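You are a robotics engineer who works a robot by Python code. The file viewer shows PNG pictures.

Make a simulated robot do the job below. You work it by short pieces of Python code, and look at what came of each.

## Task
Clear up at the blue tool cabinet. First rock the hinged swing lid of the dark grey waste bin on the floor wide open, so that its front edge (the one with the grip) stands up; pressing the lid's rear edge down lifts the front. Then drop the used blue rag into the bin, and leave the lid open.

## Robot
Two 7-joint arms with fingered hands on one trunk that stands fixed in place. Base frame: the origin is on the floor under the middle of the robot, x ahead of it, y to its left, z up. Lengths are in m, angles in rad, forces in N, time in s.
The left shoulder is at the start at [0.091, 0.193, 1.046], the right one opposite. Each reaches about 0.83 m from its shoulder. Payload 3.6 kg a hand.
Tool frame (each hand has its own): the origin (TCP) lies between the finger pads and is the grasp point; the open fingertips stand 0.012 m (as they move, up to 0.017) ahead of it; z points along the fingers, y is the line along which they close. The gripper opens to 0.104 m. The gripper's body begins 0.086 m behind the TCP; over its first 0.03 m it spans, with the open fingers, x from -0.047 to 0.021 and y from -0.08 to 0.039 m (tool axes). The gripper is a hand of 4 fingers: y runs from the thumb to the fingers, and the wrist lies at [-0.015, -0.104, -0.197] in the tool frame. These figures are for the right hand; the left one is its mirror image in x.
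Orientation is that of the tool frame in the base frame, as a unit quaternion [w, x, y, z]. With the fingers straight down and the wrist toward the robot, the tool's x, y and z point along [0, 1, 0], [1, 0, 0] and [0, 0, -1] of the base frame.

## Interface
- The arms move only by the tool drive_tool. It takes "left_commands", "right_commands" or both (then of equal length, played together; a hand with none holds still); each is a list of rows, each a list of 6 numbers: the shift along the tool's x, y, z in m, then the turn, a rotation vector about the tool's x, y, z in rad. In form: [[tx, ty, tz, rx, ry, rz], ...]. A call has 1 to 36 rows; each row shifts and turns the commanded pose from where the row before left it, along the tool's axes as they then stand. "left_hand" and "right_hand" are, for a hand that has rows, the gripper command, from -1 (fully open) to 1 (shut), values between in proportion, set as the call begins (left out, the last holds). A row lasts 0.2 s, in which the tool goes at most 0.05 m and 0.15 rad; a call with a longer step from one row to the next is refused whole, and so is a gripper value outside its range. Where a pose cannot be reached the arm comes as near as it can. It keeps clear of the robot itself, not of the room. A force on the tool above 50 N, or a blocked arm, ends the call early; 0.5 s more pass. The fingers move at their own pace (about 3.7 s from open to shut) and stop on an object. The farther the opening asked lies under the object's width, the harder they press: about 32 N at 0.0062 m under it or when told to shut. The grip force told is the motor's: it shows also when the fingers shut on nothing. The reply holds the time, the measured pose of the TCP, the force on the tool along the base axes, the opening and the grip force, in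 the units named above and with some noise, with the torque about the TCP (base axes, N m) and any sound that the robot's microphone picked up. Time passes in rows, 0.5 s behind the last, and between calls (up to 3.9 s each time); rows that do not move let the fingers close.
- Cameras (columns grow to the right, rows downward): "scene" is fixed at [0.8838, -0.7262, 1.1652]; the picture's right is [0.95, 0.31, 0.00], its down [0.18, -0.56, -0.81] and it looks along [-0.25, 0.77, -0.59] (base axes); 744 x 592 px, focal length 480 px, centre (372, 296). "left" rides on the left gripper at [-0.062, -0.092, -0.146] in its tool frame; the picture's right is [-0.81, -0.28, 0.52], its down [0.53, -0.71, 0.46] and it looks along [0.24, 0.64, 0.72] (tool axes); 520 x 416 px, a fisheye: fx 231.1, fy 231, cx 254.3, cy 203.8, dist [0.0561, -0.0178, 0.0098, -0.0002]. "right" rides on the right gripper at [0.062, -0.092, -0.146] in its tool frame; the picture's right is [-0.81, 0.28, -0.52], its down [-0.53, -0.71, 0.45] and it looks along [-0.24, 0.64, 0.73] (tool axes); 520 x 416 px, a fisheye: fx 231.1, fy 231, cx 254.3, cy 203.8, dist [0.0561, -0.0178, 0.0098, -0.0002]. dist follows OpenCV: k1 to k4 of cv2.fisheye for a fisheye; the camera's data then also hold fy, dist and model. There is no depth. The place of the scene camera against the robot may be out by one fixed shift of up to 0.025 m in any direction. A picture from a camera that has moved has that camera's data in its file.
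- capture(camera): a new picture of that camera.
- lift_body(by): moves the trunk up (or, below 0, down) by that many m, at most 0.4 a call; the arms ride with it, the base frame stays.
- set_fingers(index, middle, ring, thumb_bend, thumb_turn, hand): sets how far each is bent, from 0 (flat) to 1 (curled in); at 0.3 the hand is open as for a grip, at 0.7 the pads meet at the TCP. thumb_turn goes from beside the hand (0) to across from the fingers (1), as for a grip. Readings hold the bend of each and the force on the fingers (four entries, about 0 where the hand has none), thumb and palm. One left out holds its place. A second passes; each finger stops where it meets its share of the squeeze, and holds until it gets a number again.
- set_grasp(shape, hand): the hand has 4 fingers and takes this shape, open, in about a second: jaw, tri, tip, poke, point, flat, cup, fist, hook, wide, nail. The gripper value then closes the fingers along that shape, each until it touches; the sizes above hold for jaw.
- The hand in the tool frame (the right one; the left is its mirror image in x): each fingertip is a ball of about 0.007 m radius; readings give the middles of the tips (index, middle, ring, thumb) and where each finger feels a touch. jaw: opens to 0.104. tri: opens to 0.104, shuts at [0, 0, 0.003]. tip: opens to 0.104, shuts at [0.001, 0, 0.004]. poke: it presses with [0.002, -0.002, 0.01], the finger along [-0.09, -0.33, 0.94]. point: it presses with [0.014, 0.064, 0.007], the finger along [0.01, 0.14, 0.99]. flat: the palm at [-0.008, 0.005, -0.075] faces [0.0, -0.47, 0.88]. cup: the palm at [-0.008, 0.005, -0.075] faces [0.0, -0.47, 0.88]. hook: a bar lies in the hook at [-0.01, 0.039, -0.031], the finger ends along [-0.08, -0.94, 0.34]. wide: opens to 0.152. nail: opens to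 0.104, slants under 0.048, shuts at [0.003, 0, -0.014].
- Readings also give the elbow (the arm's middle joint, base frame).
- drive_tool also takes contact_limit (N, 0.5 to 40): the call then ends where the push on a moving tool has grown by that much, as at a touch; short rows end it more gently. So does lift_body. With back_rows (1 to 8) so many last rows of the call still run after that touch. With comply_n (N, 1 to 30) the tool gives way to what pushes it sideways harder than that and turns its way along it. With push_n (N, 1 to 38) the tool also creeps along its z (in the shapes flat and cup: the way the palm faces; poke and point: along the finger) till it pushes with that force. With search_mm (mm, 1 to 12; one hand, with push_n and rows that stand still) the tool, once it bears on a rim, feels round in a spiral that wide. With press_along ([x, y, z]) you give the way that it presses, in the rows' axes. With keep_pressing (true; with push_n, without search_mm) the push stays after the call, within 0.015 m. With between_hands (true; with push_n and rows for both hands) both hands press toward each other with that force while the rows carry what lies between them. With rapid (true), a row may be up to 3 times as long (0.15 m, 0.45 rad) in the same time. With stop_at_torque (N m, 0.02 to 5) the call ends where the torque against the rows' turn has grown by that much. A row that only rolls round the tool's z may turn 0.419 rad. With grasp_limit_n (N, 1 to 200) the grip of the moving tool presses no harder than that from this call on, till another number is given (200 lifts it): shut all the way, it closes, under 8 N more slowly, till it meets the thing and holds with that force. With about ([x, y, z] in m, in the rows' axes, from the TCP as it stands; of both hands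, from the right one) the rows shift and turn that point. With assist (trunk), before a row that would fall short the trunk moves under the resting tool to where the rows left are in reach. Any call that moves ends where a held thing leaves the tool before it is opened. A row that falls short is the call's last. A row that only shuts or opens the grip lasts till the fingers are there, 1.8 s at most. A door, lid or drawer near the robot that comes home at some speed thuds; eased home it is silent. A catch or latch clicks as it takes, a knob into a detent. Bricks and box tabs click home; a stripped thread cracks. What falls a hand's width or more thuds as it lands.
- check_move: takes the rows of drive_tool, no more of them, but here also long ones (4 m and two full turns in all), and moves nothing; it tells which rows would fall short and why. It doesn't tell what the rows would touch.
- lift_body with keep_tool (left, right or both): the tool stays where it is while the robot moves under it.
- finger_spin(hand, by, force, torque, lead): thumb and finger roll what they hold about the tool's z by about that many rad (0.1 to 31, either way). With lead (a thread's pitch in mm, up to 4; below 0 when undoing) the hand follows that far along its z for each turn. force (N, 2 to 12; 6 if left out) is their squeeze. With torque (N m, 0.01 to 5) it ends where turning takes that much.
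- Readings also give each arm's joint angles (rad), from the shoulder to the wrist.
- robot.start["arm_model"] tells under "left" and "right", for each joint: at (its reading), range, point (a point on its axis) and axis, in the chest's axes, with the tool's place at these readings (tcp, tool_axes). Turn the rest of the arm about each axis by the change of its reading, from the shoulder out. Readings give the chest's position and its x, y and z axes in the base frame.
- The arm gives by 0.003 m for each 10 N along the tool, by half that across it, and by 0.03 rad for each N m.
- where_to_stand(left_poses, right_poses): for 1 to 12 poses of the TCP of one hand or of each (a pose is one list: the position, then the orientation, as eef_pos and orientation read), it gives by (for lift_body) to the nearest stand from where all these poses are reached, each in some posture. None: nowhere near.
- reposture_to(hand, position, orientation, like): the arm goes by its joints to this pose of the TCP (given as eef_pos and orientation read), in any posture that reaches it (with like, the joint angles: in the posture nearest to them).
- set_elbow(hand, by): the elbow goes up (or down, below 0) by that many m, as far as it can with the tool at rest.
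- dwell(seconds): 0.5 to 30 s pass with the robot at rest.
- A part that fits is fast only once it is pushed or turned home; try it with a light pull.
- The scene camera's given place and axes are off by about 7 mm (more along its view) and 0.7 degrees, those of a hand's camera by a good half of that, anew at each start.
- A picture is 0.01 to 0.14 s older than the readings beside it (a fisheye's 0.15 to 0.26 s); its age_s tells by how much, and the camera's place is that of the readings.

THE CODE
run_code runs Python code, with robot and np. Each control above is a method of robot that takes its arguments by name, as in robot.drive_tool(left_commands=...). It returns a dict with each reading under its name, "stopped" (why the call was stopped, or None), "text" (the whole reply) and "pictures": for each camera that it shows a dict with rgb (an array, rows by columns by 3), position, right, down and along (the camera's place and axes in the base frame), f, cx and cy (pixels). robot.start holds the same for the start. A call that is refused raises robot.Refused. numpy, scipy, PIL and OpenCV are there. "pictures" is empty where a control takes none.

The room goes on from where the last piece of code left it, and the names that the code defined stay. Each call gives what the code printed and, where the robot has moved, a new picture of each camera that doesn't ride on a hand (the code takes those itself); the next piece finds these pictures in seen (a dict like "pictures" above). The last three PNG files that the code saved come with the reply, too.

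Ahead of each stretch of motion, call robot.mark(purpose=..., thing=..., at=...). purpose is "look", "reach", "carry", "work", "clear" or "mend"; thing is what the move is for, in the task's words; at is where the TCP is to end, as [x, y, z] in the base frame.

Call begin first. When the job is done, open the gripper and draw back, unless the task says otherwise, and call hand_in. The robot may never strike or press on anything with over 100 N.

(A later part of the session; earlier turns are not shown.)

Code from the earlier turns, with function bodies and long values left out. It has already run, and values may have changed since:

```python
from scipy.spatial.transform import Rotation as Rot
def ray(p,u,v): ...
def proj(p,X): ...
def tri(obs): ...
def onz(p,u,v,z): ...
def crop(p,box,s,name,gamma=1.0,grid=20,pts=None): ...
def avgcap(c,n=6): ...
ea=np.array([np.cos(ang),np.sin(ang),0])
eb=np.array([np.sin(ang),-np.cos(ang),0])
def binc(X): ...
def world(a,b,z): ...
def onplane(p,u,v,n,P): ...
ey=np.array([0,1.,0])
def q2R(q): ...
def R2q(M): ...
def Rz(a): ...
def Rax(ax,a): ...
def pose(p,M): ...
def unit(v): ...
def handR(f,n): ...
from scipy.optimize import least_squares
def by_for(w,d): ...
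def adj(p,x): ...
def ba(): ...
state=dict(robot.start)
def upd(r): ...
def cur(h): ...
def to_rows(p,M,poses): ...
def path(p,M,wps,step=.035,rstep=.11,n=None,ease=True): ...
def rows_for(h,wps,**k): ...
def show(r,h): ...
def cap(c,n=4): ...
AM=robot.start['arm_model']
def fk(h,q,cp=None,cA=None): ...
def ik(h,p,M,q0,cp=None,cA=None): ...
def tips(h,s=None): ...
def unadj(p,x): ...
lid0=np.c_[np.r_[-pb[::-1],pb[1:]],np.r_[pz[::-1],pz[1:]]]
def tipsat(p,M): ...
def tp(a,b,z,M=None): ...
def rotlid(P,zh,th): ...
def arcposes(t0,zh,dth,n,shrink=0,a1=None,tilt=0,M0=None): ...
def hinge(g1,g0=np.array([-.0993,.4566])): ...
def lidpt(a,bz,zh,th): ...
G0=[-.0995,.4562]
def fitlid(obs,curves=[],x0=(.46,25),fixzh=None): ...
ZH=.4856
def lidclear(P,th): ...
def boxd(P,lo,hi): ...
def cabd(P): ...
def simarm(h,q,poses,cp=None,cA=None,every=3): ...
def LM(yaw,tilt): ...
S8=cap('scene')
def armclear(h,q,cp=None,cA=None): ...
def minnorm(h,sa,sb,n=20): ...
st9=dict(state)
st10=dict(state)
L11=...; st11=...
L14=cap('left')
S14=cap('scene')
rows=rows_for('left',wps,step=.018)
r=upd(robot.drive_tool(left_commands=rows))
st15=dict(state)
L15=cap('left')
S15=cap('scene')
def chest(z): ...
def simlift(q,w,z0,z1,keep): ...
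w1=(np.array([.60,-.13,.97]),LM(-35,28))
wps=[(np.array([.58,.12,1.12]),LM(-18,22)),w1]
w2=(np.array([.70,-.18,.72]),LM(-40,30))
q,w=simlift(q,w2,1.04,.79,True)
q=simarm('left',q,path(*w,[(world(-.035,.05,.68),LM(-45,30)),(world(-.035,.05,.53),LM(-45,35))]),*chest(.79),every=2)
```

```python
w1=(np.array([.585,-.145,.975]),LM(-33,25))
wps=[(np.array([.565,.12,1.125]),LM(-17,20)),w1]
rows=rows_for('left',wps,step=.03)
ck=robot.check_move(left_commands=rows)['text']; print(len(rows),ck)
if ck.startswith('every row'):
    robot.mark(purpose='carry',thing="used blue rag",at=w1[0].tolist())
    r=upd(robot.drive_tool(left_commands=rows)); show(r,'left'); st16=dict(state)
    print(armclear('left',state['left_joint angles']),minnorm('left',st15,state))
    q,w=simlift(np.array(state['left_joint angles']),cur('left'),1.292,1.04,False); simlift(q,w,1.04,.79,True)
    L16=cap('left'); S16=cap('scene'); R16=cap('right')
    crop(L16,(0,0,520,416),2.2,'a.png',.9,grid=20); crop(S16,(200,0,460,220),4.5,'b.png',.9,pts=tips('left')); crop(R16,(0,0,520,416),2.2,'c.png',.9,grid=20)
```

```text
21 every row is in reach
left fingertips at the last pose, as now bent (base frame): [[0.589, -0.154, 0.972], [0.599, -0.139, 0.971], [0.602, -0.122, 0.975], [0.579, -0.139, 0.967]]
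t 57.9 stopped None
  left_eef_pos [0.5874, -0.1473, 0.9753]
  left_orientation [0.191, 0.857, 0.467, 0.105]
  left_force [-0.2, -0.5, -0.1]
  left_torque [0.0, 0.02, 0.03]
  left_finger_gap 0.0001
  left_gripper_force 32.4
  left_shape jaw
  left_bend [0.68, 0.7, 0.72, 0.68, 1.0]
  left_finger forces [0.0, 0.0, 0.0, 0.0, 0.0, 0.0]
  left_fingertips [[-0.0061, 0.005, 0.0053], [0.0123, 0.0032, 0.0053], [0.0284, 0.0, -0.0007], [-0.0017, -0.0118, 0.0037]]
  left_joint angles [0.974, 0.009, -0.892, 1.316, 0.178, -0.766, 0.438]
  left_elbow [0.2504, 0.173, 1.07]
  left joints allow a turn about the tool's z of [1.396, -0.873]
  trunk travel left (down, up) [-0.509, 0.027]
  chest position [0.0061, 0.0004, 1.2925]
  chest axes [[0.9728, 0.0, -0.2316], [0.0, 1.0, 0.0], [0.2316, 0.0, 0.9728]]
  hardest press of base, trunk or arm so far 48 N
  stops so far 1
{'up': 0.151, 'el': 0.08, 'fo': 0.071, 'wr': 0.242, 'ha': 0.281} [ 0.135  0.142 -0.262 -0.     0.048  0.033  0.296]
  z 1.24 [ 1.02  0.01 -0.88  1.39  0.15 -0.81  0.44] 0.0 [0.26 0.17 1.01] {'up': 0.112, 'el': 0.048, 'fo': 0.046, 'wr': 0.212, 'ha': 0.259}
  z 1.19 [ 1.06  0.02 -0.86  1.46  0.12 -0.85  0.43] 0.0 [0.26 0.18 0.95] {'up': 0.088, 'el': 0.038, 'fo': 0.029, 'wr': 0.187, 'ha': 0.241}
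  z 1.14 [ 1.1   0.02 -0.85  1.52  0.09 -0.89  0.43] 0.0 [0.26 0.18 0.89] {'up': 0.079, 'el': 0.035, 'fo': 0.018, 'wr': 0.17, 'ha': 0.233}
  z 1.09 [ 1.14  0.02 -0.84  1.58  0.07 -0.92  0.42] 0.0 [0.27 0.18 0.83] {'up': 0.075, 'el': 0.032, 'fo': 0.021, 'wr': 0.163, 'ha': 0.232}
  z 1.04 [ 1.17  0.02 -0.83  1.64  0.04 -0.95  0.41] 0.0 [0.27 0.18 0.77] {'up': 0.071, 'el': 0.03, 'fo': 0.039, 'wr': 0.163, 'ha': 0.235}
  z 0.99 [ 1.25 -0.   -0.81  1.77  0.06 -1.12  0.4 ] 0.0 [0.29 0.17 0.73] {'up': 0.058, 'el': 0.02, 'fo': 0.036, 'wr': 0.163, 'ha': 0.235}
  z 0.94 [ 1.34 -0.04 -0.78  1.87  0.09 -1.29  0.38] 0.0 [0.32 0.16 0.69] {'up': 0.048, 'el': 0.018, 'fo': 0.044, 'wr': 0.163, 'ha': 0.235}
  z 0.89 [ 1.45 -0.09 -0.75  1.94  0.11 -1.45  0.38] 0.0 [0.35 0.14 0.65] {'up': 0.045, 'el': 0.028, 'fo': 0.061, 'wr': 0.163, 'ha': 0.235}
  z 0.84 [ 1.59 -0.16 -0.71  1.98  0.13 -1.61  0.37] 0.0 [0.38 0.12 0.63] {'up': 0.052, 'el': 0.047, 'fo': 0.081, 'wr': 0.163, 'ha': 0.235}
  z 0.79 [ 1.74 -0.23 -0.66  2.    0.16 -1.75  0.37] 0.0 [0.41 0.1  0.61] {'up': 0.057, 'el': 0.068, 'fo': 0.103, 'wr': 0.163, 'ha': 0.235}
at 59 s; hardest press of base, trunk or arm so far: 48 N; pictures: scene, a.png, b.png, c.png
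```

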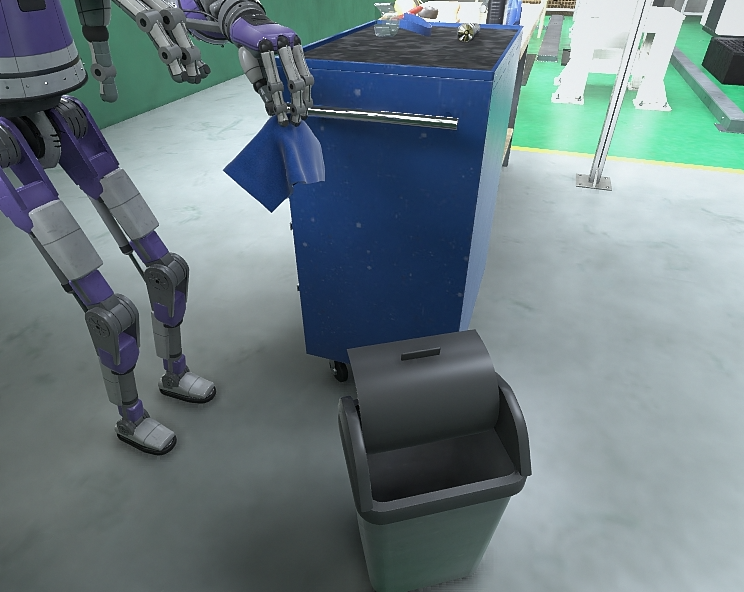

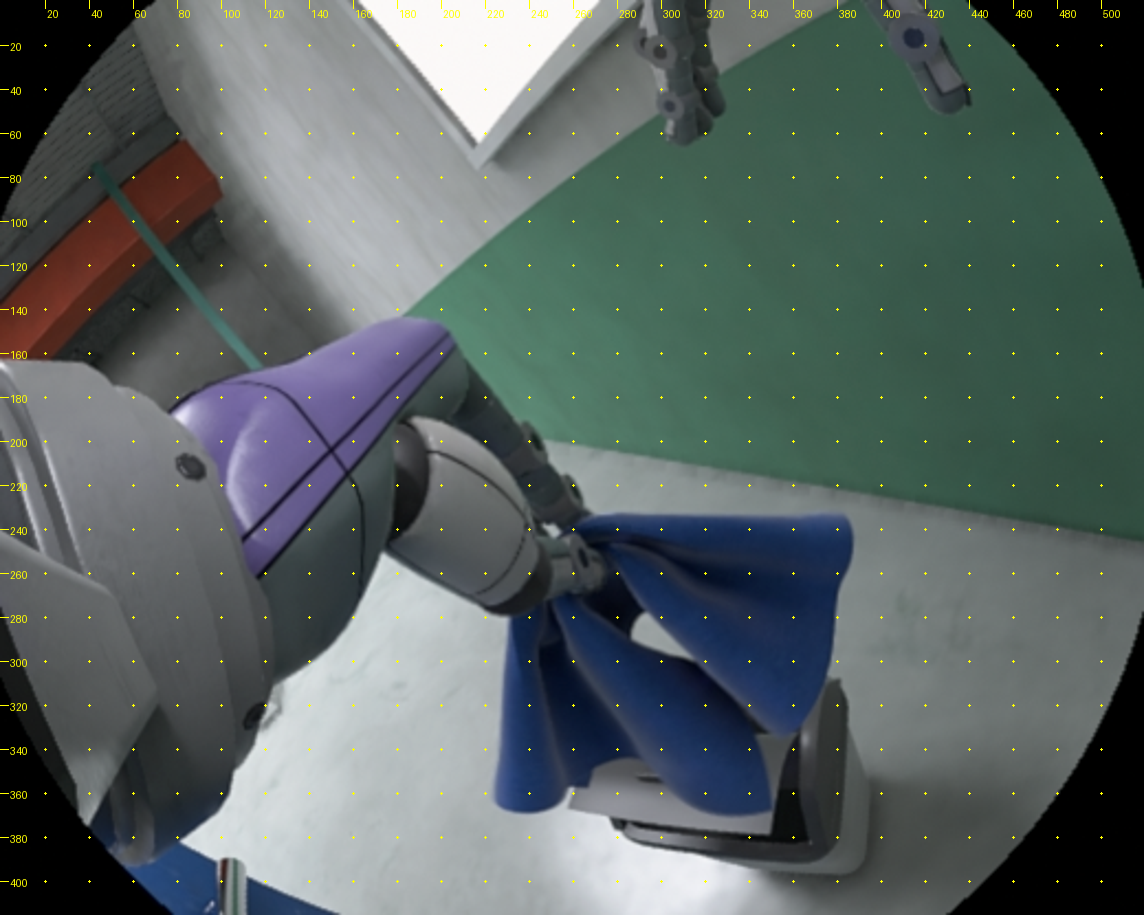

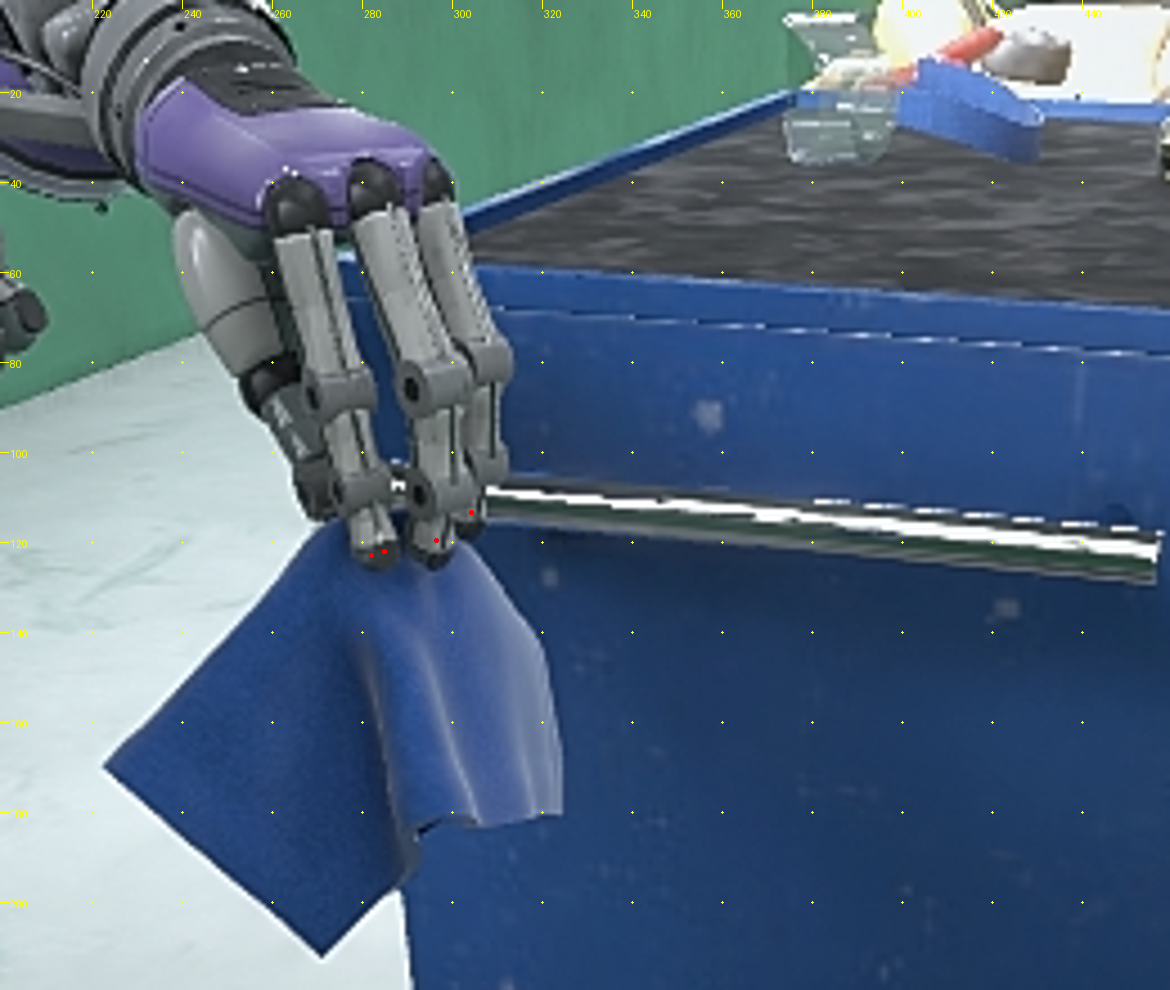

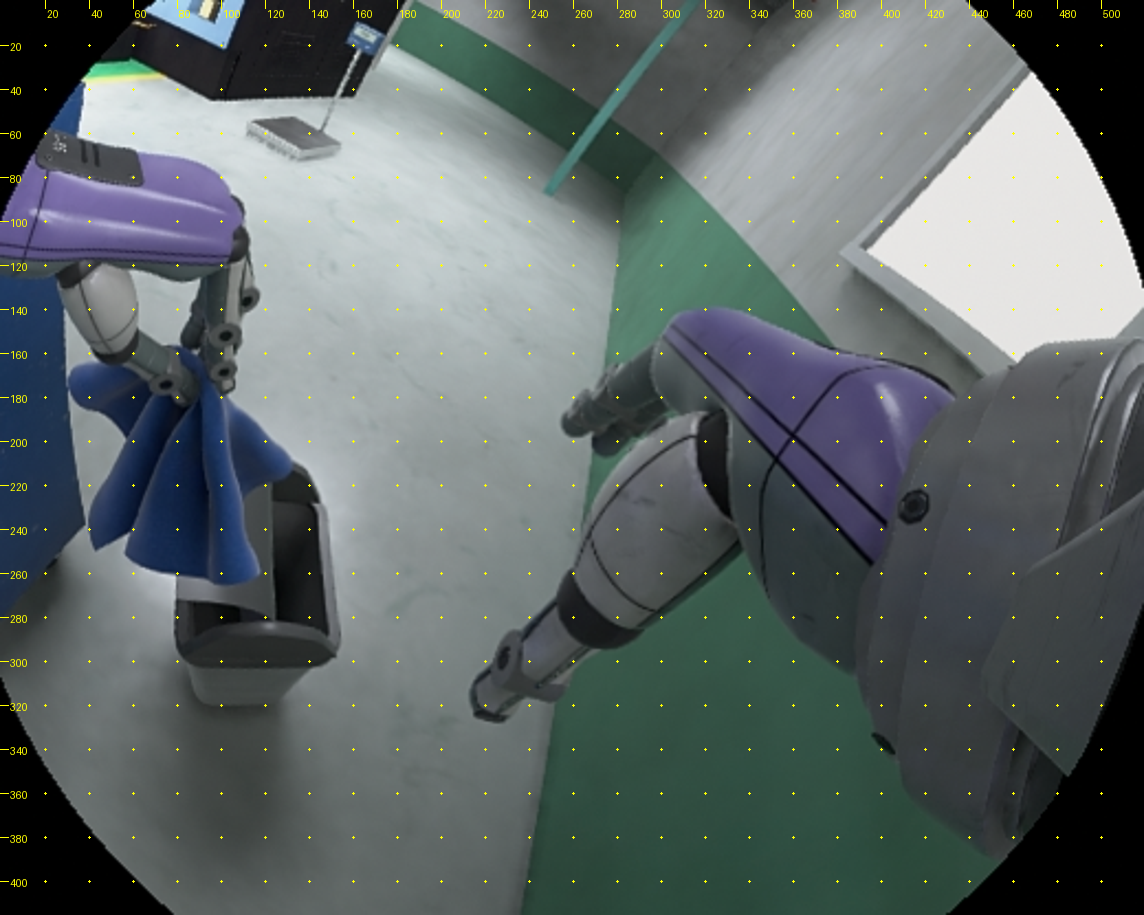

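```python
def w_of(s): return fk('left',s['left_joint angles'],np.array(s['chest position']),np.array(s['chest axes']).T)[:2]
q,_=simlift(np.array(st9['left_joint angles']),w_of(st9),.794,1.044,False); print('actual',st10['left_joint angles'])
q,_=simlift(np.array(st10['left_joint angles']),w_of(st10),1.044,1.292,False); print('actual',st11['left_joint angles'])
def ikq2(p,M,q0,q2,cp=None,cA=None):
    lo,hi=np.array(AM['left']['range']).T; q0=np.clip(q0,lo+1e-4,hi-1e-4)
    def f(q):
        a,B,_=fk('left',q,cp,cA); return np.r_[(a-p)*100,Rot.from_matrix(B.T@M).as_rotvec()*30,(q[1]-q2)*10,(q-q0)*.01]
    s=least_squares(f,q0,bounds=(lo,hi)); return s.x
q=np.array(state['left_joint angles'])
for q2 in [0,-.08,-.16,-.22,-.28,-.34]:
    q=ikq2(*cur('left'),q,q2); print(np.round(q,2),fk('left',q)[2][3],armclear('left',q))
    if q2==-.22: qq=q.copy()
q,w=simlift(qq,cur('left'),1.292,1.04,False); _=simlift(q,w,1.04,.79,True)
```

```text
z 0.84 [ 1.04  0.17 -0.88  2.29 -0.14 -1.78  0.66] 0.0 [0.24 0.22 0.53] {'up': 0.058, 'el': 0.021, 'fo': 0.032, 'wr': 0.172, 'ha': 0.213}
  z 0.89 [ 1.03  0.17 -0.86  2.25 -0.1  -1.77  0.66] 0.0 [0.24 0.22 0.59] {'up': 0.063, 'el': 0.025, 'fo': 0.033, 'wr': 0.145, 'ha': 0.213}
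  z 0.94 [ 1.02  0.17 -0.84  2.21 -0.07 -1.74  0.66] 0.0 [0.23 0.23 0.64] {'up': 0.068, 'el': 0.028, 'fo': 0.035, 'wr': 0.123, 'ha': 0.187}
  z 0.99 [ 1.01  0.18 -0.83  2.17 -0.05 -1.72  0.66] 0.0 [0.23 0.23 0.69] {'up': 0.074, 'el': 0.032, 'fo': 0.037, 'wr': 0.112, 'ha': 0.163}
  z 1.04 [ 1.    0.18 -0.82  2.13 -0.02 -1.7   0.66] 0.0 [0.22 0.23 0.75] {'up': 0.08, 'el': 0.036, 'fo': 0.039, 'wr': 0.111, 'ha': 0.15}
actual [0.789, -0.075, -0.599, 2.14, -0.225, -1.669, 0.305]
  z 1.09 [ 0.75 -0.07 -0.59  2.09 -0.2  -1.65  0.31] 0.0 [0.16 0.15 0.78] {'up': 0.152, 'el': 0.125, 'fo': 0.08, 'wr': 0.119, 'ha': 0.149}
  z 1.14 [ 0.71 -0.06 -0.58  2.05 -0.17 -1.64  0.32] 0.0 [0.16 0.16 0.84] {'up': 0.154, 'el': 0.125, 'fo': 0.081, 'wr': 0.138, 'ha': 0.153}
  z 1.19 [ 0.66 -0.06 -0.57  2.   -0.15 -1.62  0.33] 0.0 [0.16 0.16 0.89] {'up': 0.158, 'el': 0.126, 'fo': 0.092, 'wr': 0.166, 'ha': 0.168}
  z 1.24 [ 0.62 -0.05 -0.56  1.95 -0.12 -1.6   0.34] 0.0 [0.16 0.16 0.95] {'up': 0.171, 'el': 0.128, 'fo': 0.108, 'wr': 0.201, 'ha': 0.177}
  z 1.29 [ 0.57 -0.04 -0.56  1.9  -0.1  -1.57  0.35] 0.0 [0.15 0.16 1.  ] {'up': 0.188, 'el': 0.137, 'fo': 0.117, 'wr': 0.231, 'ha': 0.184}
actual [0.508, -0.166, -0.454, 1.901, -0.188, -1.557, 0.201]
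[ 0.97  0.   -0.88  1.31  0.18 -0.77  0.42] [0.249  0.1706 1.0694] {'up': 0.152, 'el': 0.081, 'fo': 0.073, 'wr': 0.243, 'ha': 0.283}
[ 0.89 -0.08 -0.72  1.31  0.15 -0.79  0.25] [0.2312 0.1488 1.0556] {'up': 0.163, 'el': 0.098, 'fo': 0.094, 'wr': 0.243, 'ha': 0.283}
[ 0.83 -0.16 -0.59  1.31  0.12 -0.8   0.1 ] [0.216  0.1272 1.048 ] {'up': 0.176, 'el': 0.118, 'fo': 0.117, 'wr': 0.243, 'ha': 0.283}
[ 0.79 -0.22 -0.5   1.31  0.1  -0.81 -0.01] [0.206  0.1112 1.0452] {'up': 0.187, 'el': 0.135, 'fo': 0.133, 'wr': 0.243, 'ha': 0.283}
[ 0.76 -0.28 -0.42  1.31  0.08 -0.82 -0.11] [0.1971 0.0954 1.0445] {'up': 0.198, 'el': 0.151, 'fo': 0.148, 'wr': 0.243, 'ha': 0.283}
[ 0.73 -0.34 -0.34  1.31  0.06 -0.82 -0.2 ] [0.189  0.0799 1.0457] {'up': 0.21, 'el': 0.167, 'fo': 0.159, 'wr': 0.243, 'ha': 0.283}
  z 1.24 [ 0.82 -0.22 -0.5   1.39  0.07 -0.85 -0.01] 0.0 [0.21 0.11 0.98] {'up': 0.161, 'el': 0.122, 'fo': 0.105, 'wr': 0.212, 'ha': 0.259}
  z 1.19 [ 0.86 -0.23 -0.5   1.46  0.05 -0.88 -0.01] 0.0 [0.21 0.11 0.93] {'up': 0.15, 'el': 0.114, 'fo': 0.086, 'wr': 0.187, 'ha': 0.241}
  z 1.14 [ 0.9  -0.23 -0.5   1.52  0.03 -0.91 -0.02] 0.0 [0.21 0.11 0.87] {'up': 0.148, 'el': 0.112, 'fo': 0.084, 'wr': 0.17, 'ha': 0.233}
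  z 1.09 [ 0.93 -0.24 -0.51  1.58  0.   -0.93 -0.03] 0.0 [0.21 0.1  0.81] {'up': 0.146, 'el': 0.119, 'fo': 0.089, 'wr': 0.163, 'ha': 0.232}
  z 1.04 [ 0.96 -0.25 -0.51  1.64 -0.02 -0.96 -0.04] 0.0 [0.21 0.1  0.75] {'up': 0.144, 'el': 0.123, 'fo': 0.106, 'wr': 0.163, 'ha': 0.235}
  z 0.99 [ 1.02 -0.29 -0.52  1.77 -0.04 -1.13 -0.04] 0.0 [0.23 0.09 0.71] {'up': 0.138, 'el': 0.121, 'fo': 0.118, 'wr': 0.163, 'ha': 0.235}
  z 0.94 [ 1.11 -0.34 -0.52  1.87 -0.07 -1.29 -0.04] 0.0 [0.26 0.07 0.67] {'up': 0.133, 'el': 0.121, 'fo': 0.129, 'wr': 0.163, 'ha': 0.235}
  z 0.89 [ 1.22 -0.4  -0.51  1.94 -0.1  -1.46 -0.03] 0.0 [0.28 0.06 0.64] {'up': 0.126, 'el': 0.126, 'fo': 0.141, 'wr': 0.163, 'ha': 0.235}
  z 0.84 [ 1.41 -0.4  -0.54  1.98 -0.07 -1.62  0.05] 0.0 [0.33 0.06 0.61] {'up': 0.106, 'el': 0.116, 'fo': 0.146, 'wr': 0.163, 'ha': 0.235}
  z 0.79 [ 1.61 -0.4  -0.55  2.   -0.01 -1.77  0.15] 0.0 [0.38 0.06 0.59] {'up': 0.091, 'el': 0.115, 'fo': 0.149, 'wr': 0.163, 'ha': 0.235}
at 59 s; hardest press of base, trunk or arm so far: 48 N; pictures: none, as the robot has not moved
```

```python
robot.mark(purpose='carry',thing="used blue rag",at=[.587,-.147,.725])
r=upd(robot.set_elbow(hand='left',by=-.023)); show(r,'left')
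def predmin(z1,keep):
    q=np.array(state['left_joint angles']); w=cur('left'); z0=state['chest position'][2]; m=1
    for z in np.linspace(z0,z1,11)[1:]:
        cp,cA=chest(z); q,e=ik('left',w[0]+[0,0,0 if keep else z-z0],w[1],q,cp,cA); m=min(m,min(armclear('left',q,cp,cA).values()))
    return m
m=predmin(1.04,False); print('pred',m)
if m>.055 and r['stopped'] is None:
    r=upd(robot.lift_body(by=-.25)); show(r,'left'); print(r['right_eef_pos'],armclear('left',state['left_joint angles'])); st17=dict(state)
    simlift(np.array(state['left_joint angles']),cur('left'),state['chest position'][2],.79,True)
```

```text
t 60.5 stopped None
  left_eef_pos [0.5873, -0.1464, 0.9748]
  left_orientation [0.191, 0.857, 0.466, 0.107]
  left_force [-0.1, -0.1, -0.7]
  left_torque [0.05, 0.03, 0.01]
  left_finger_gap 0.0001
  left_gripper_force 32.0
  left_shape jaw
  left_bend [0.68, 0.7, 0.72, 0.68, 1.0]
  left_finger forces [0.1, 0.0, 0.0, 0.0, 0.0, 0.0]
  left_fingertips [[-0.0061, 0.005, 0.0053], [0.0123, 0.0032, 0.0053], [0.0284, 0.0, -0.0007], [-0.0017, -0.0118, 0.0037]]
  left_joint angles [0.874, -0.087, -0.705, 1.319, 0.145, -0.791, 0.225]
  left_elbow [0.2302, 0.1488, 1.0527]
  trunk travel left (down, up) [-0.509, 0.027]
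  chest position [0.0061, 0.0005, 1.2925]
  chest axes [[0.9728, 0.0, -0.2316], [0.0, 1.0, -0.0001], [0.2316, 0.0001, 0.9728]]
  hardest press of base, trunk or arm so far 48 N
  stops so far 1
pred 0.048
at 61 s; hardest press of base, trunk or arm so far: 48 N; pictures: scene
```

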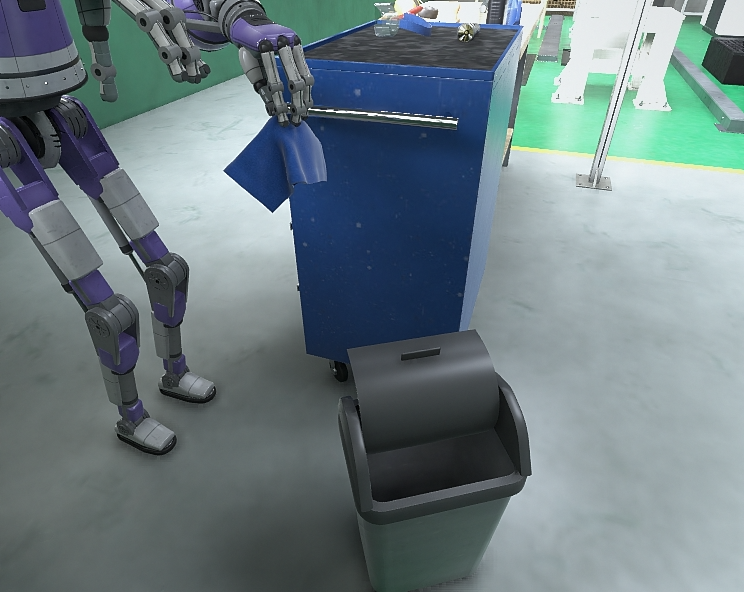

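```python
robot.mark(purpose='carry',thing="used blue rag",at=[.587,-.147,.725])
r=upd(robot.lift_body(by=-.08)); print(r['stopped'],r['left_eef_pos'],r['left_joint angles'],r['left_elbow'],armclear('left',state['left_joint angles']))
m=predmin(1.04,False); print('pred',m)
if m>.038 and r['stopped'] is None:
    r=upd(robot.lift_body(by=-.17)); show(r,'left'); print(r['right_eef_pos'],armclear('left',state['left_joint angles'])); st17=dict(state)
    _=simlift(np.array(state['left_joint angles']),cur('left'),state['chest position'][2],.79,True)
```

```text
None [0.5884, -0.1456, 0.8979] [0.916, -0.173, -0.574, 1.518, 0.051, -0.918, 0.073] [0.2224, 0.1239, 0.9368] {'up': 0.134, 'el': 0.098, 'fo': 0.076, 'wr': 0.197, 'ha': 0.247}
pred 0.068
t 65.2 stopped None
  left_eef_pos [0.587, -0.1456, 0.7252]
  left_orientation [0.19, 0.857, 0.467, 0.107]
  left_force [-0.6, 0.9, -0.3]
  left_torque [-0.01, 0.02, -0.02]
  left_finger_gap 0.0001
  left_gripper_force 32.1
  left_shape jaw
  left_bend [0.68, 0.7, 0.72, 0.68, 1.0]
  left_finger forces [0.1, 0.0, 0.1, 0.0, 0.0, 0.0]
  left_fingertips [[-0.0061, 0.005, 0.0053], [0.0123, 0.0032, 0.0053], [0.0284, 0.0, -0.0007], [-0.0017, -0.0118, 0.0037]]
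  left_joint angles [0.972, -0.223, -0.536, 1.639, -0.012, -0.956, -0.005]
  left_elbow [0.2193, 0.109, 0.7601]
  trunk travel left (down, up) [-0.259, 0.277]
  chest position [0.0782, -0.0016, 1.0433]
  chest axes [[0.8059, 0.0, -0.592], [0.0, 1.0, 0.0], [0.592, 0.0, 0.8059]]
  hardest press of base, trunk or arm so far 48 N
  stops so far 1
[0.5396, -0.3195, 0.8033] {'up': 0.14, 'el': 0.117, 'fo': 0.101, 'wr': 0.164, 'ha': 0.235}
  z 0.99 [ 1.03 -0.26 -0.54  1.77 -0.04 -1.13 -0.01] 0.0 [0.24 0.1  0.71] {'up': 0.132, 'el': 0.113, 'fo': 0.113, 'wr': 0.162, 'ha': 0.234}
  z 0.94 [ 1.12 -0.31 -0.53  1.87 -0.06 -1.3  -0.01] 0.0 [0.26 0.08 0.67] {'up': 0.127, 'el': 0.113, 'fo': 0.125, 'wr': 0.162, 'ha': 0.234}
  z 0.89 [ 1.24 -0.38 -0.53  1.95 -0.08 -1.46 -0.01] 0.0 [0.29 0.06 0.64] {'up': 0.121, 'el': 0.118, 'fo': 0.137, 'wr': 0.162, 'ha': 0.234}
  z 0.84 [ 1.41 -0.4  -0.54  1.99 -0.07 -1.62  0.05] 0.0 [0.33 0.06 0.61] {'up': 0.106, 'el': 0.116, 'fo': 0.145, 'wr': 0.162, 'ha': 0.234}
  z 0.79 [ 1.62 -0.4  -0.54  2.   -0.01 -1.77  0.14] 0.0 [0.38 0.06 0.59] {'up': 0.09, 'el': 0.115, 'fo': 0.147, 'wr': 0.162, 'ha': 0.234}
at 65 s; hardest press of base, trunk or arm so far: 48 N; pictures: scene
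```

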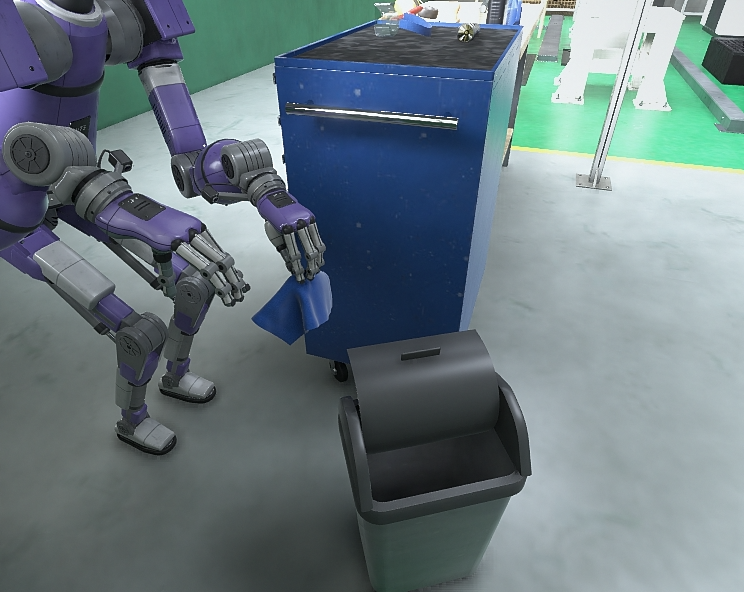

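```python
robot.mark(purpose='carry',thing="used blue rag",at=[.587,-.146,.725])
r=upd(robot.lift_body(by=-.16,keep_tool='left')); c=armclear('left',state['left_joint angles']); print(r['stopped'],r['left_eef_pos'],r['left_joint angles'],r['left_elbow'],c,r['chest position'])
m=predmin(.79,True); print('pred',m)
if m>.06 and r['stopped'] is None:
    r=upd(robot.lift_body(by=-.095,keep_tool='left')); show(r,'left'); print(r['right_eef_pos'],armclear('left',state['left_joint angles']))
st18=dict(state)
L18=cap('left'); S18=cap('scene'); R18=cap('right')
crop(L18,(0,0,520,416),2.2,'a.png',.8,grid=20); crop(S18,(200,180,560,520),3.3,'b.png',.8); crop(R18,(0,0,520,416),2.2,'c.png',.8,grid=20)
```

```text
None [0.587, -0.1451, 0.7257] [1.304, -0.403, -0.522, 1.969, -0.091, -1.522, -0.012] [0.3025, 0.0584, 0.6295] {'up': 0.12, 'el': 0.123, 'fo': 0.142, 'wr': 0.163, 'ha': 0.234} [0.1247, -0.0008, 0.8733]
pred 0.09
t 70.6 stopped None
  left_eef_pos [0.5866, -0.146, 0.7256]
  left_orientation [0.189, 0.857, 0.467, 0.106]
  left_force [-0.9, 0.4, 0.4]
  left_torque [0.0, 0.0, -0.04]
  left_finger_gap 0.0001
  left_gripper_force 31.7
  left_shape jaw
  left_bend [0.67, 0.7, 0.72, 0.68, 1.0]
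  left_finger forces [0.0, 0.1, 0.0, 0.0, 0.1, 0.1]
  left_fingertips [[-0.0061, 0.005, 0.0053], [0.0123, 0.0032, 0.0053], [0.0284, 0.0, -0.0007], [-0.0017, -0.0118, 0.0037]]
  left_joint angles [1.606, -0.414, -0.536, 1.998, -0.024, -1.772, 0.127]
  left_elbow [0.3754, 0.0548, 0.5917]
  trunk travel left (down, up) [-0.004, 0.532]
  chest position [0.1487, 0.0005, 0.7922]
  chest axes [[0.6739, 0.0, -0.7388], [0.0, 1.0, 0.0], [0.7388, 0.0, 0.6739]]
  hardest press of base, trunk or arm so far 48 N
  stops so far 1
[0.5395, -0.3209, 0.547] {'up': 0.092, 'el': 0.118, 'fo': 0.147, 'wr': 0.162, 'ha': 0.233}
at 71 s; hardest press of base, trunk or arm so far: 48 N; pictures: scene, a.png, b.png, c.png
```

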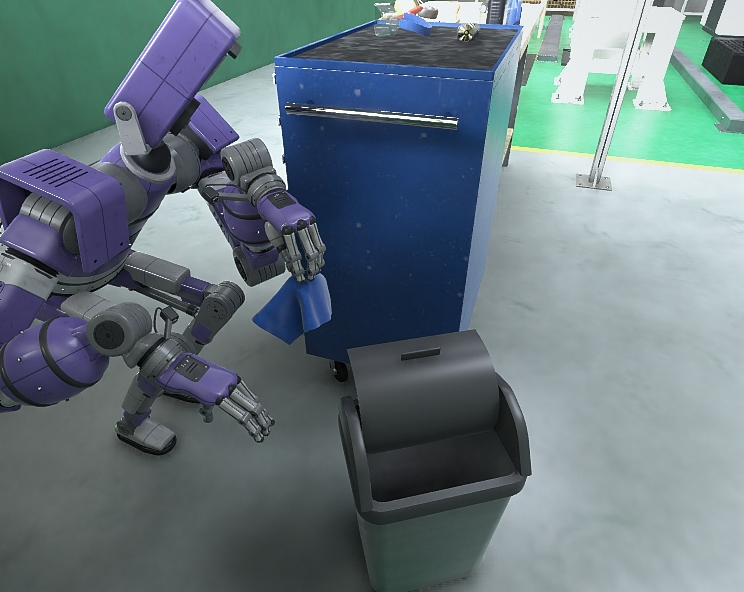

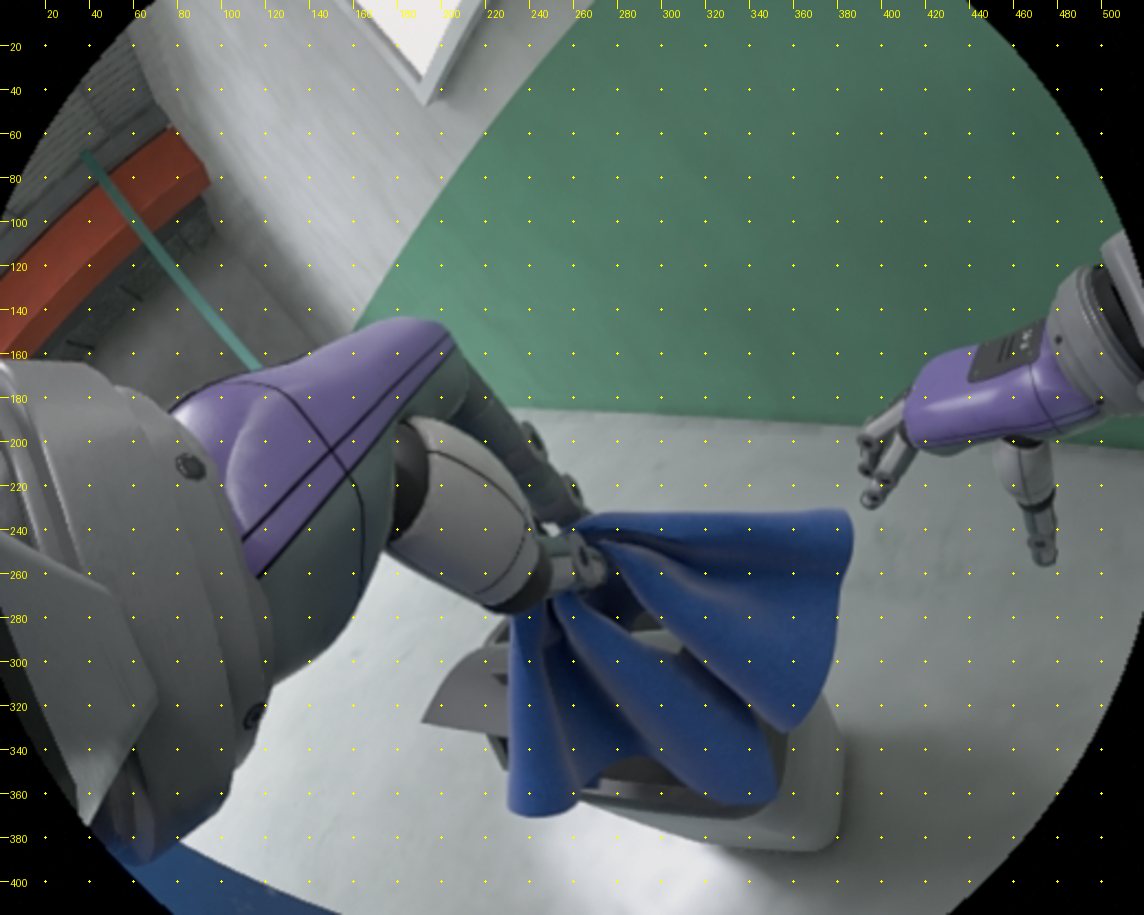

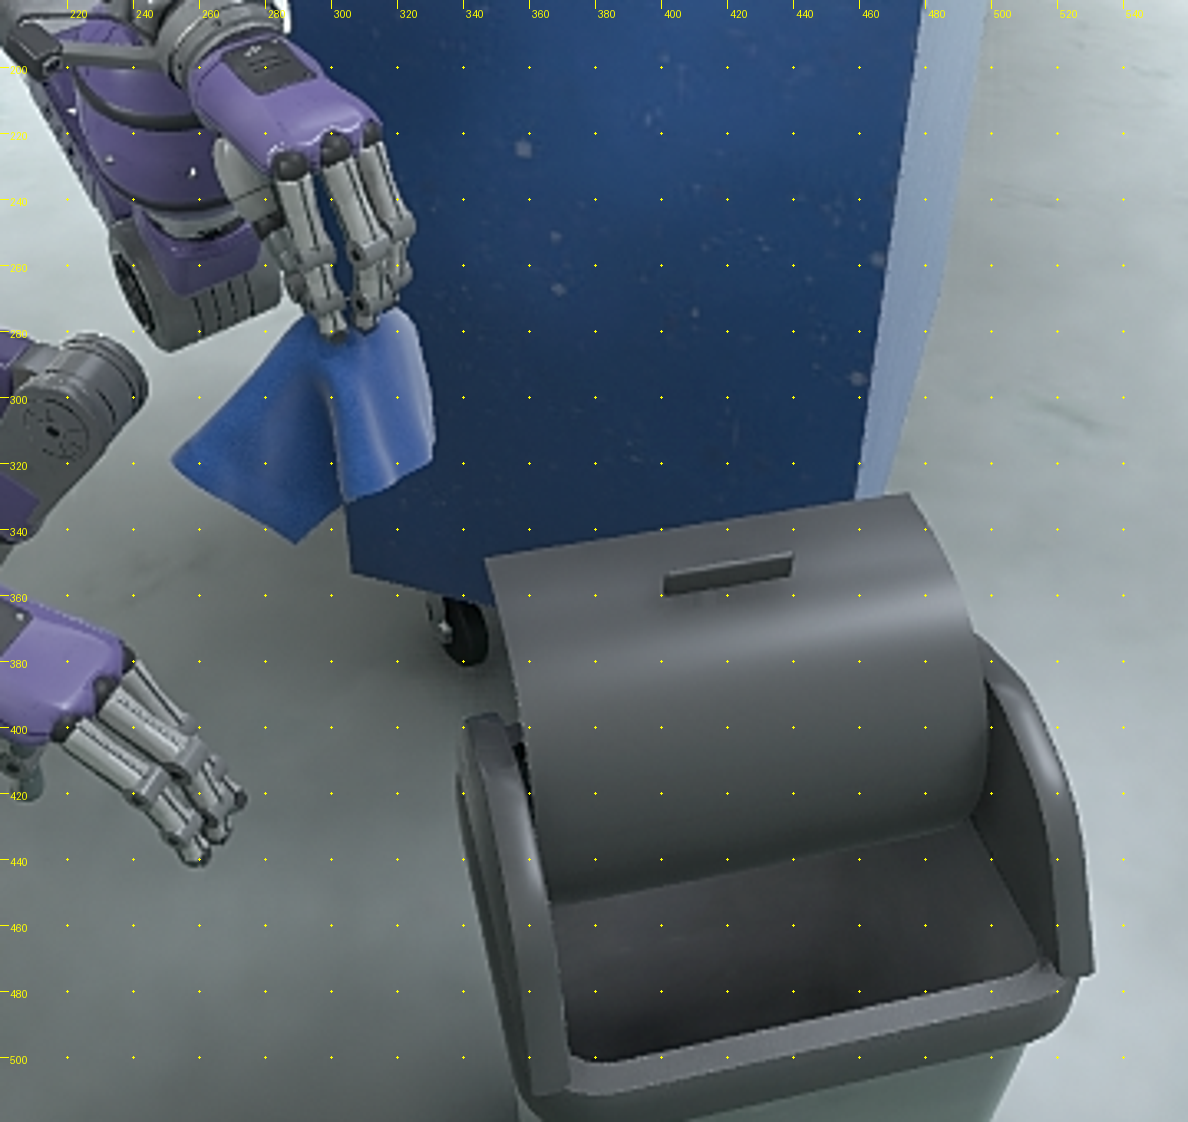

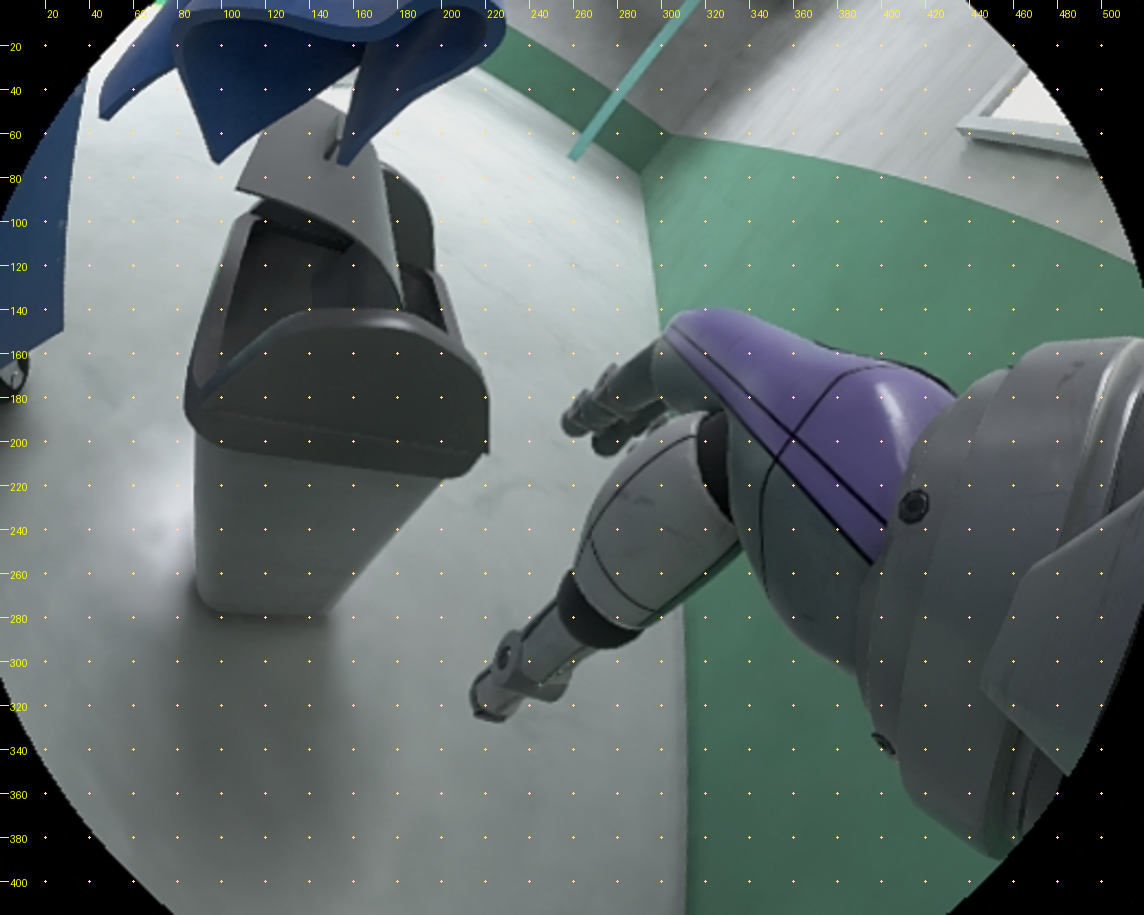

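```python
p16=np.array(st16['left_eef_pos']); p18=np.array(st18['left_eef_pos'])
def shift(p,d): q=dict(p); q['position']=p['position']+d; return q
d=p16-p18; S18s,R18s=shift(S18,d),shift(R18,d)
ragpts=[]
for nm,o in [('near fold',[(S16,222.5,169.5),(R16,113,263),(L16,385,237),(S18s,252,319)]),('corner1',[(S16,271,212),(S18s,289,344),(R18s,156,73)]),
             ('far lobe',[(S16,324,180),(R16,131,211),(S18s,330.5,318)]),('far lobe2',[(S16,305,183),(S18s,315,328),(R16,130,216)]),('corner2',[(R16,42,248),(R18s,98,73)]),('far fold',[(R16,32,170),(L16,230,364)]),('near fold2',[(R16,57,253),(L16,358,333)])]:
    X_,e=tri(o); v=X_-p16; ragpts.append(v); print(nm,np.round([v@ea,v@eb,v[2]],3),np.abs(e).max())
def binclear(q):
    p,M,J=fk('left',q); wr=J[5]
    sph={'fo':[(J[4]+(wr-J[4])*f,rr) for f,rr in ((0,.075),(.2,.075),(.4,.075),(.7,.065))],'wr':[(wr,.06)],'ha':[(p+M@[.015,-.055,-.135],.04),(p+M@[-.062,-.092,-.146],.025),(p+M@[0,-.035,-.06],.022),(p+M@[0,-.03,0],.01)]}
    Lr=rotlid(np.vstack([lid0,[G0]]),ZH,60); P=np.array([world(a,*b) for a in np.linspace(-.13,.13,27) for b in Lr[::-2]]+[world(a,b[0],b[1]+.01) for a in (-.135,-.15) for b in lid0[::2]])
    return {k:round(float(min(np.linalg.norm(P-c,axis=1).min()-rr for c,rr in v)),3) for k,v in sph.items()}
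for a,z in [(-.02,.52),(-.02,.49),(-.03,.47),(-.04,.45)]:
  for yaw,tilt in [(-30,25),(-38,25),(-30,33),(-38,33),(-45,33)]:
    w=(world(a,.058,z),LM(yaw,tilt))
    q,e=ik('left',*w,np.array([1.9,-.35,-.6,.7,.5,-.5,0.]))
    t=robot.check_move(left_commands=rows_for('left',[(world(a,.058,.68),w[1]),w]))['text'].split('\n')[0]
    print(a,z,yaw,tilt,np.round(q,2),round(e,3),binclear(q),t[:130])
```

```text
near fold [-0.088  0.032 -0.051] 4.3
corner1 [-0.036  0.027 -0.118] 1.3
far lobe [ 0.029  0.057 -0.067] 13.9
far lobe2 [ 0.007  0.059 -0.07 ] 6.1
corner2 [-0.037 -0.036 -0.127] 28.7
far fold [ 0.03  -0.083 -0.049] 0.0
near fold2 [-0.054 -0.033 -0.098] 1.5
-0.02 0.52 -30 25 [ 2.1  -0.4  -1.05  0.24  0.67 -0.36  0.24] 0.007 {'fo': 0.062, 'wr': 0.045, 'ha': 0.016} left hand would fall short: row 12, 13, 14 (row 12: the arm would meet the robot's body; short by 0.01 m and 0.0 rad; no clear pos
-0.02 0.52 -38 25 [ 2.09 -0.4  -0.66  0.21  0.83 -0.39 -0.35] 0.011 {'fo': 0.066, 'wr': 0.05, 'ha': 0.013} left hand would fall short: row 9, 12, 13, 14 (row 9: the arm is stretched; short by 0.006 m and 0.0 rad; no clear posture reaches
-0.02 0.52 -30 33 [ 1.94 -0.4  -0.57  0.39  0.16 -0.29  0.2 ] 0.0 {'fo': 0.039, 'wr': 0.025, 'ha': 0.011} every row is in reach
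-0.02 0.52 -38 33 [ 2.01 -0.4  -0.49  0.25  0.89 -0.27 -0.62] 0.002 {'fo': 0.047, 'wr': 0.026, 'ha': 0.009} every row is in reach
-0.02 0.52 -45 33 [ 2.02 -0.39 -0.25  0.21  1.06 -0.39 -1.06] 0.009 {'fo': 0.054, 'wr': 0.029, 'ha': 0.008} left hand would fall short: row 13, 14 (row 13: the arm is stretched; short by 0.029 m and 0.0 rad; no clear posture reaches the l
-0.02 0.49 -30 25 [ 2.05 -0.4  -1.07  0.22  0.64 -0.3   0.27] 0.014 {'fo': 0.041, 'wr': 0.021, 'ha': -0.005} left hand would fall short: row 13, 14, 15 (row 13: the arm would meet the robot's body; short by 0.042 m and 0.0 rad; no clear po
-0.02 0.49 -38 25 [ 2.03 -0.4  -0.63  0.2   0.81 -0.34 -0.41] 0.017 {'fo': 0.045, 'wr': 0.023, 'ha': -0.009} left hand would fall short: row 12, 13, 14, 15 (row 12: the arm is stretched; short by 0.008 m and 0.0 rad; no clear posture reach
-0.02 0.49 -30 33 [ 1.98 -0.4  -0.89  0.23  0.26 -0.15  0.43] 0.005 {'fo': 0.025, 'wr': -0.004, 'ha': -0.016} left hand would fall short: row 15 (row 15: joint 2 at its end (1 is at the shoulder); short by 0.014 m and 0.0 rad; no clear post
-0.02 0.49 -38 33 [ 1.97 -0.4  -0.45  0.22  1.02 -0.22 -0.81] 0.01 {'fo': 0.032, 'wr': -0.0, 'ha': -0.019} left hand would fall short: row 14, 15 (row 14: the arm is stretched; short by 0.014 m and 0.0 rad; no clear posture reaches the l
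-0.02 0.49 -45 33 [ 1.97 -0.39 -0.2   0.21  1.11 -0.36 -1.18] 0.017 {'fo': 0.039, 'wr': 0.005, 'ha': -0.019} left hand would fall short: row 13, 14, 15 (row 13: the arm is stretched; short by 0.03 m and 0.0 rad; no clear posture reaches th
-0.03 0.47 -30 25 [ 2.02 -0.4  -1.17  0.23  0.61 -0.27  0.39] 0.015 {'fo': 0.027, 'wr': 0.003, 'ha': -0.018} left hand would fall short: row 14, 15, 16 (row 14: the arm would meet the robot's body; short by 0.021 m and 0.0 rad; no clear po
-0.03 0.47 -38 25 [ 2.   -0.4  -0.73  0.2   0.87 -0.3  -0.38] 0.018 {'fo': 0.032, 'wr': 0.004, 'ha': -0.02} left hand would fall short: row 14, 15, 16 (row 14: the arm is stretched; short by 0.039 m and 0.0 rad; no clear posture reaches t
-0.03 0.47 -30 33 [ 1.94 -0.4  -0.94  0.24  0.06 -0.14  0.66] 0.007 {'fo': 0.014, 'wr': -0.023, 'ha': -0.025} left hand would fall short: row 15, 16 (row 15: joint 2 at its end (1 is at the shoulder); short by 0.006 m and 0.0 rad; no clear 
-0.03 0.47 -38 33 [ 1.93 -0.4  -0.53  0.22  1.11 -0.18 -0.84] 0.011 {'fo': 0.021, 'wr': -0.018, 'ha': -0.032} left hand would fall short: row 15, 16 (row 15: joint 2 at its end (1 is at the shoulder); short by 0.019 m and 0.0 rad; no clear 
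-0.03 0.47 -45 33 [ 1.94 -0.4  -0.21  0.21  1.17 -0.33 -1.25] 0.017 {'fo': 0.029, 'wr': -0.01, 'ha': -0.035} left hand would fall short: row 14, 15, 16 (row 14: the arm is stretched; short by 0.018 m and 0.0 rad; no clear posture reaches t
-0.04 0.45 -30 25 [ 1.99 -0.4  -1.26  0.24  0.54 -0.25  0.53] 0.016 {'fo': 0.016, 'wr': -0.016, 'ha': -0.027} left hand would fall short: row 14, 15, 16 (row 14: the arm would meet the robot's body; short by 0.014 m and 0.0 rad; no clear po
-0.04 0.45 -38 25 [ 1.97 -0.4  -0.83  0.21  0.92 -0.26 -0.34] 0.019 {'fo': 0.021, 'wr': -0.014, 'ha': -0.028} left hand would fall short: row 14, 15, 16 (row 14: the arm would meet the robot's body; short by 0.033 m and 0.0 rad; no clear po
-0.04 0.45 -30 33 [ 1.9  -0.4  -0.98  0.25 -0.19 -0.13  0.93] 0.01 {'fo': 0.007, 'wr': -0.039, 'ha': -0.034} left hand would fall short: row 15, 16 (row 15: joint 2 at its end (1 is at the shoulder); short by 0.01 m and 0.0 rad; no clear p
-0.04 0.45 -38 33 [ 1.89 -0.4  -0.61  0.23  1.22 -0.14 -0.89] 0.013 {'fo': 0.014, 'wr': -0.032, 'ha': -0.033} left hand would fall short: row 15, 16 (row 15: joint 2 at its end (1 is at the shoulder); short by 0.021 m and 0.0 rad; no clear 
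-0.04 0.45 -45 33 [ 1.9  -0.4  -0.3   0.21  1.3  -0.3  -1.32] 0.019 {'fo': 0.022, 'wr': -0.022, 'ha': -0.033} left hand would fall short: row 14, 15, 16 (row 14: the arm is stretched; short by 0.015 m and 0.0 rad; no clear posture reaches t
at 71 s; hardest press of base, trunk or arm so far: 48 N; pictures: scene
```

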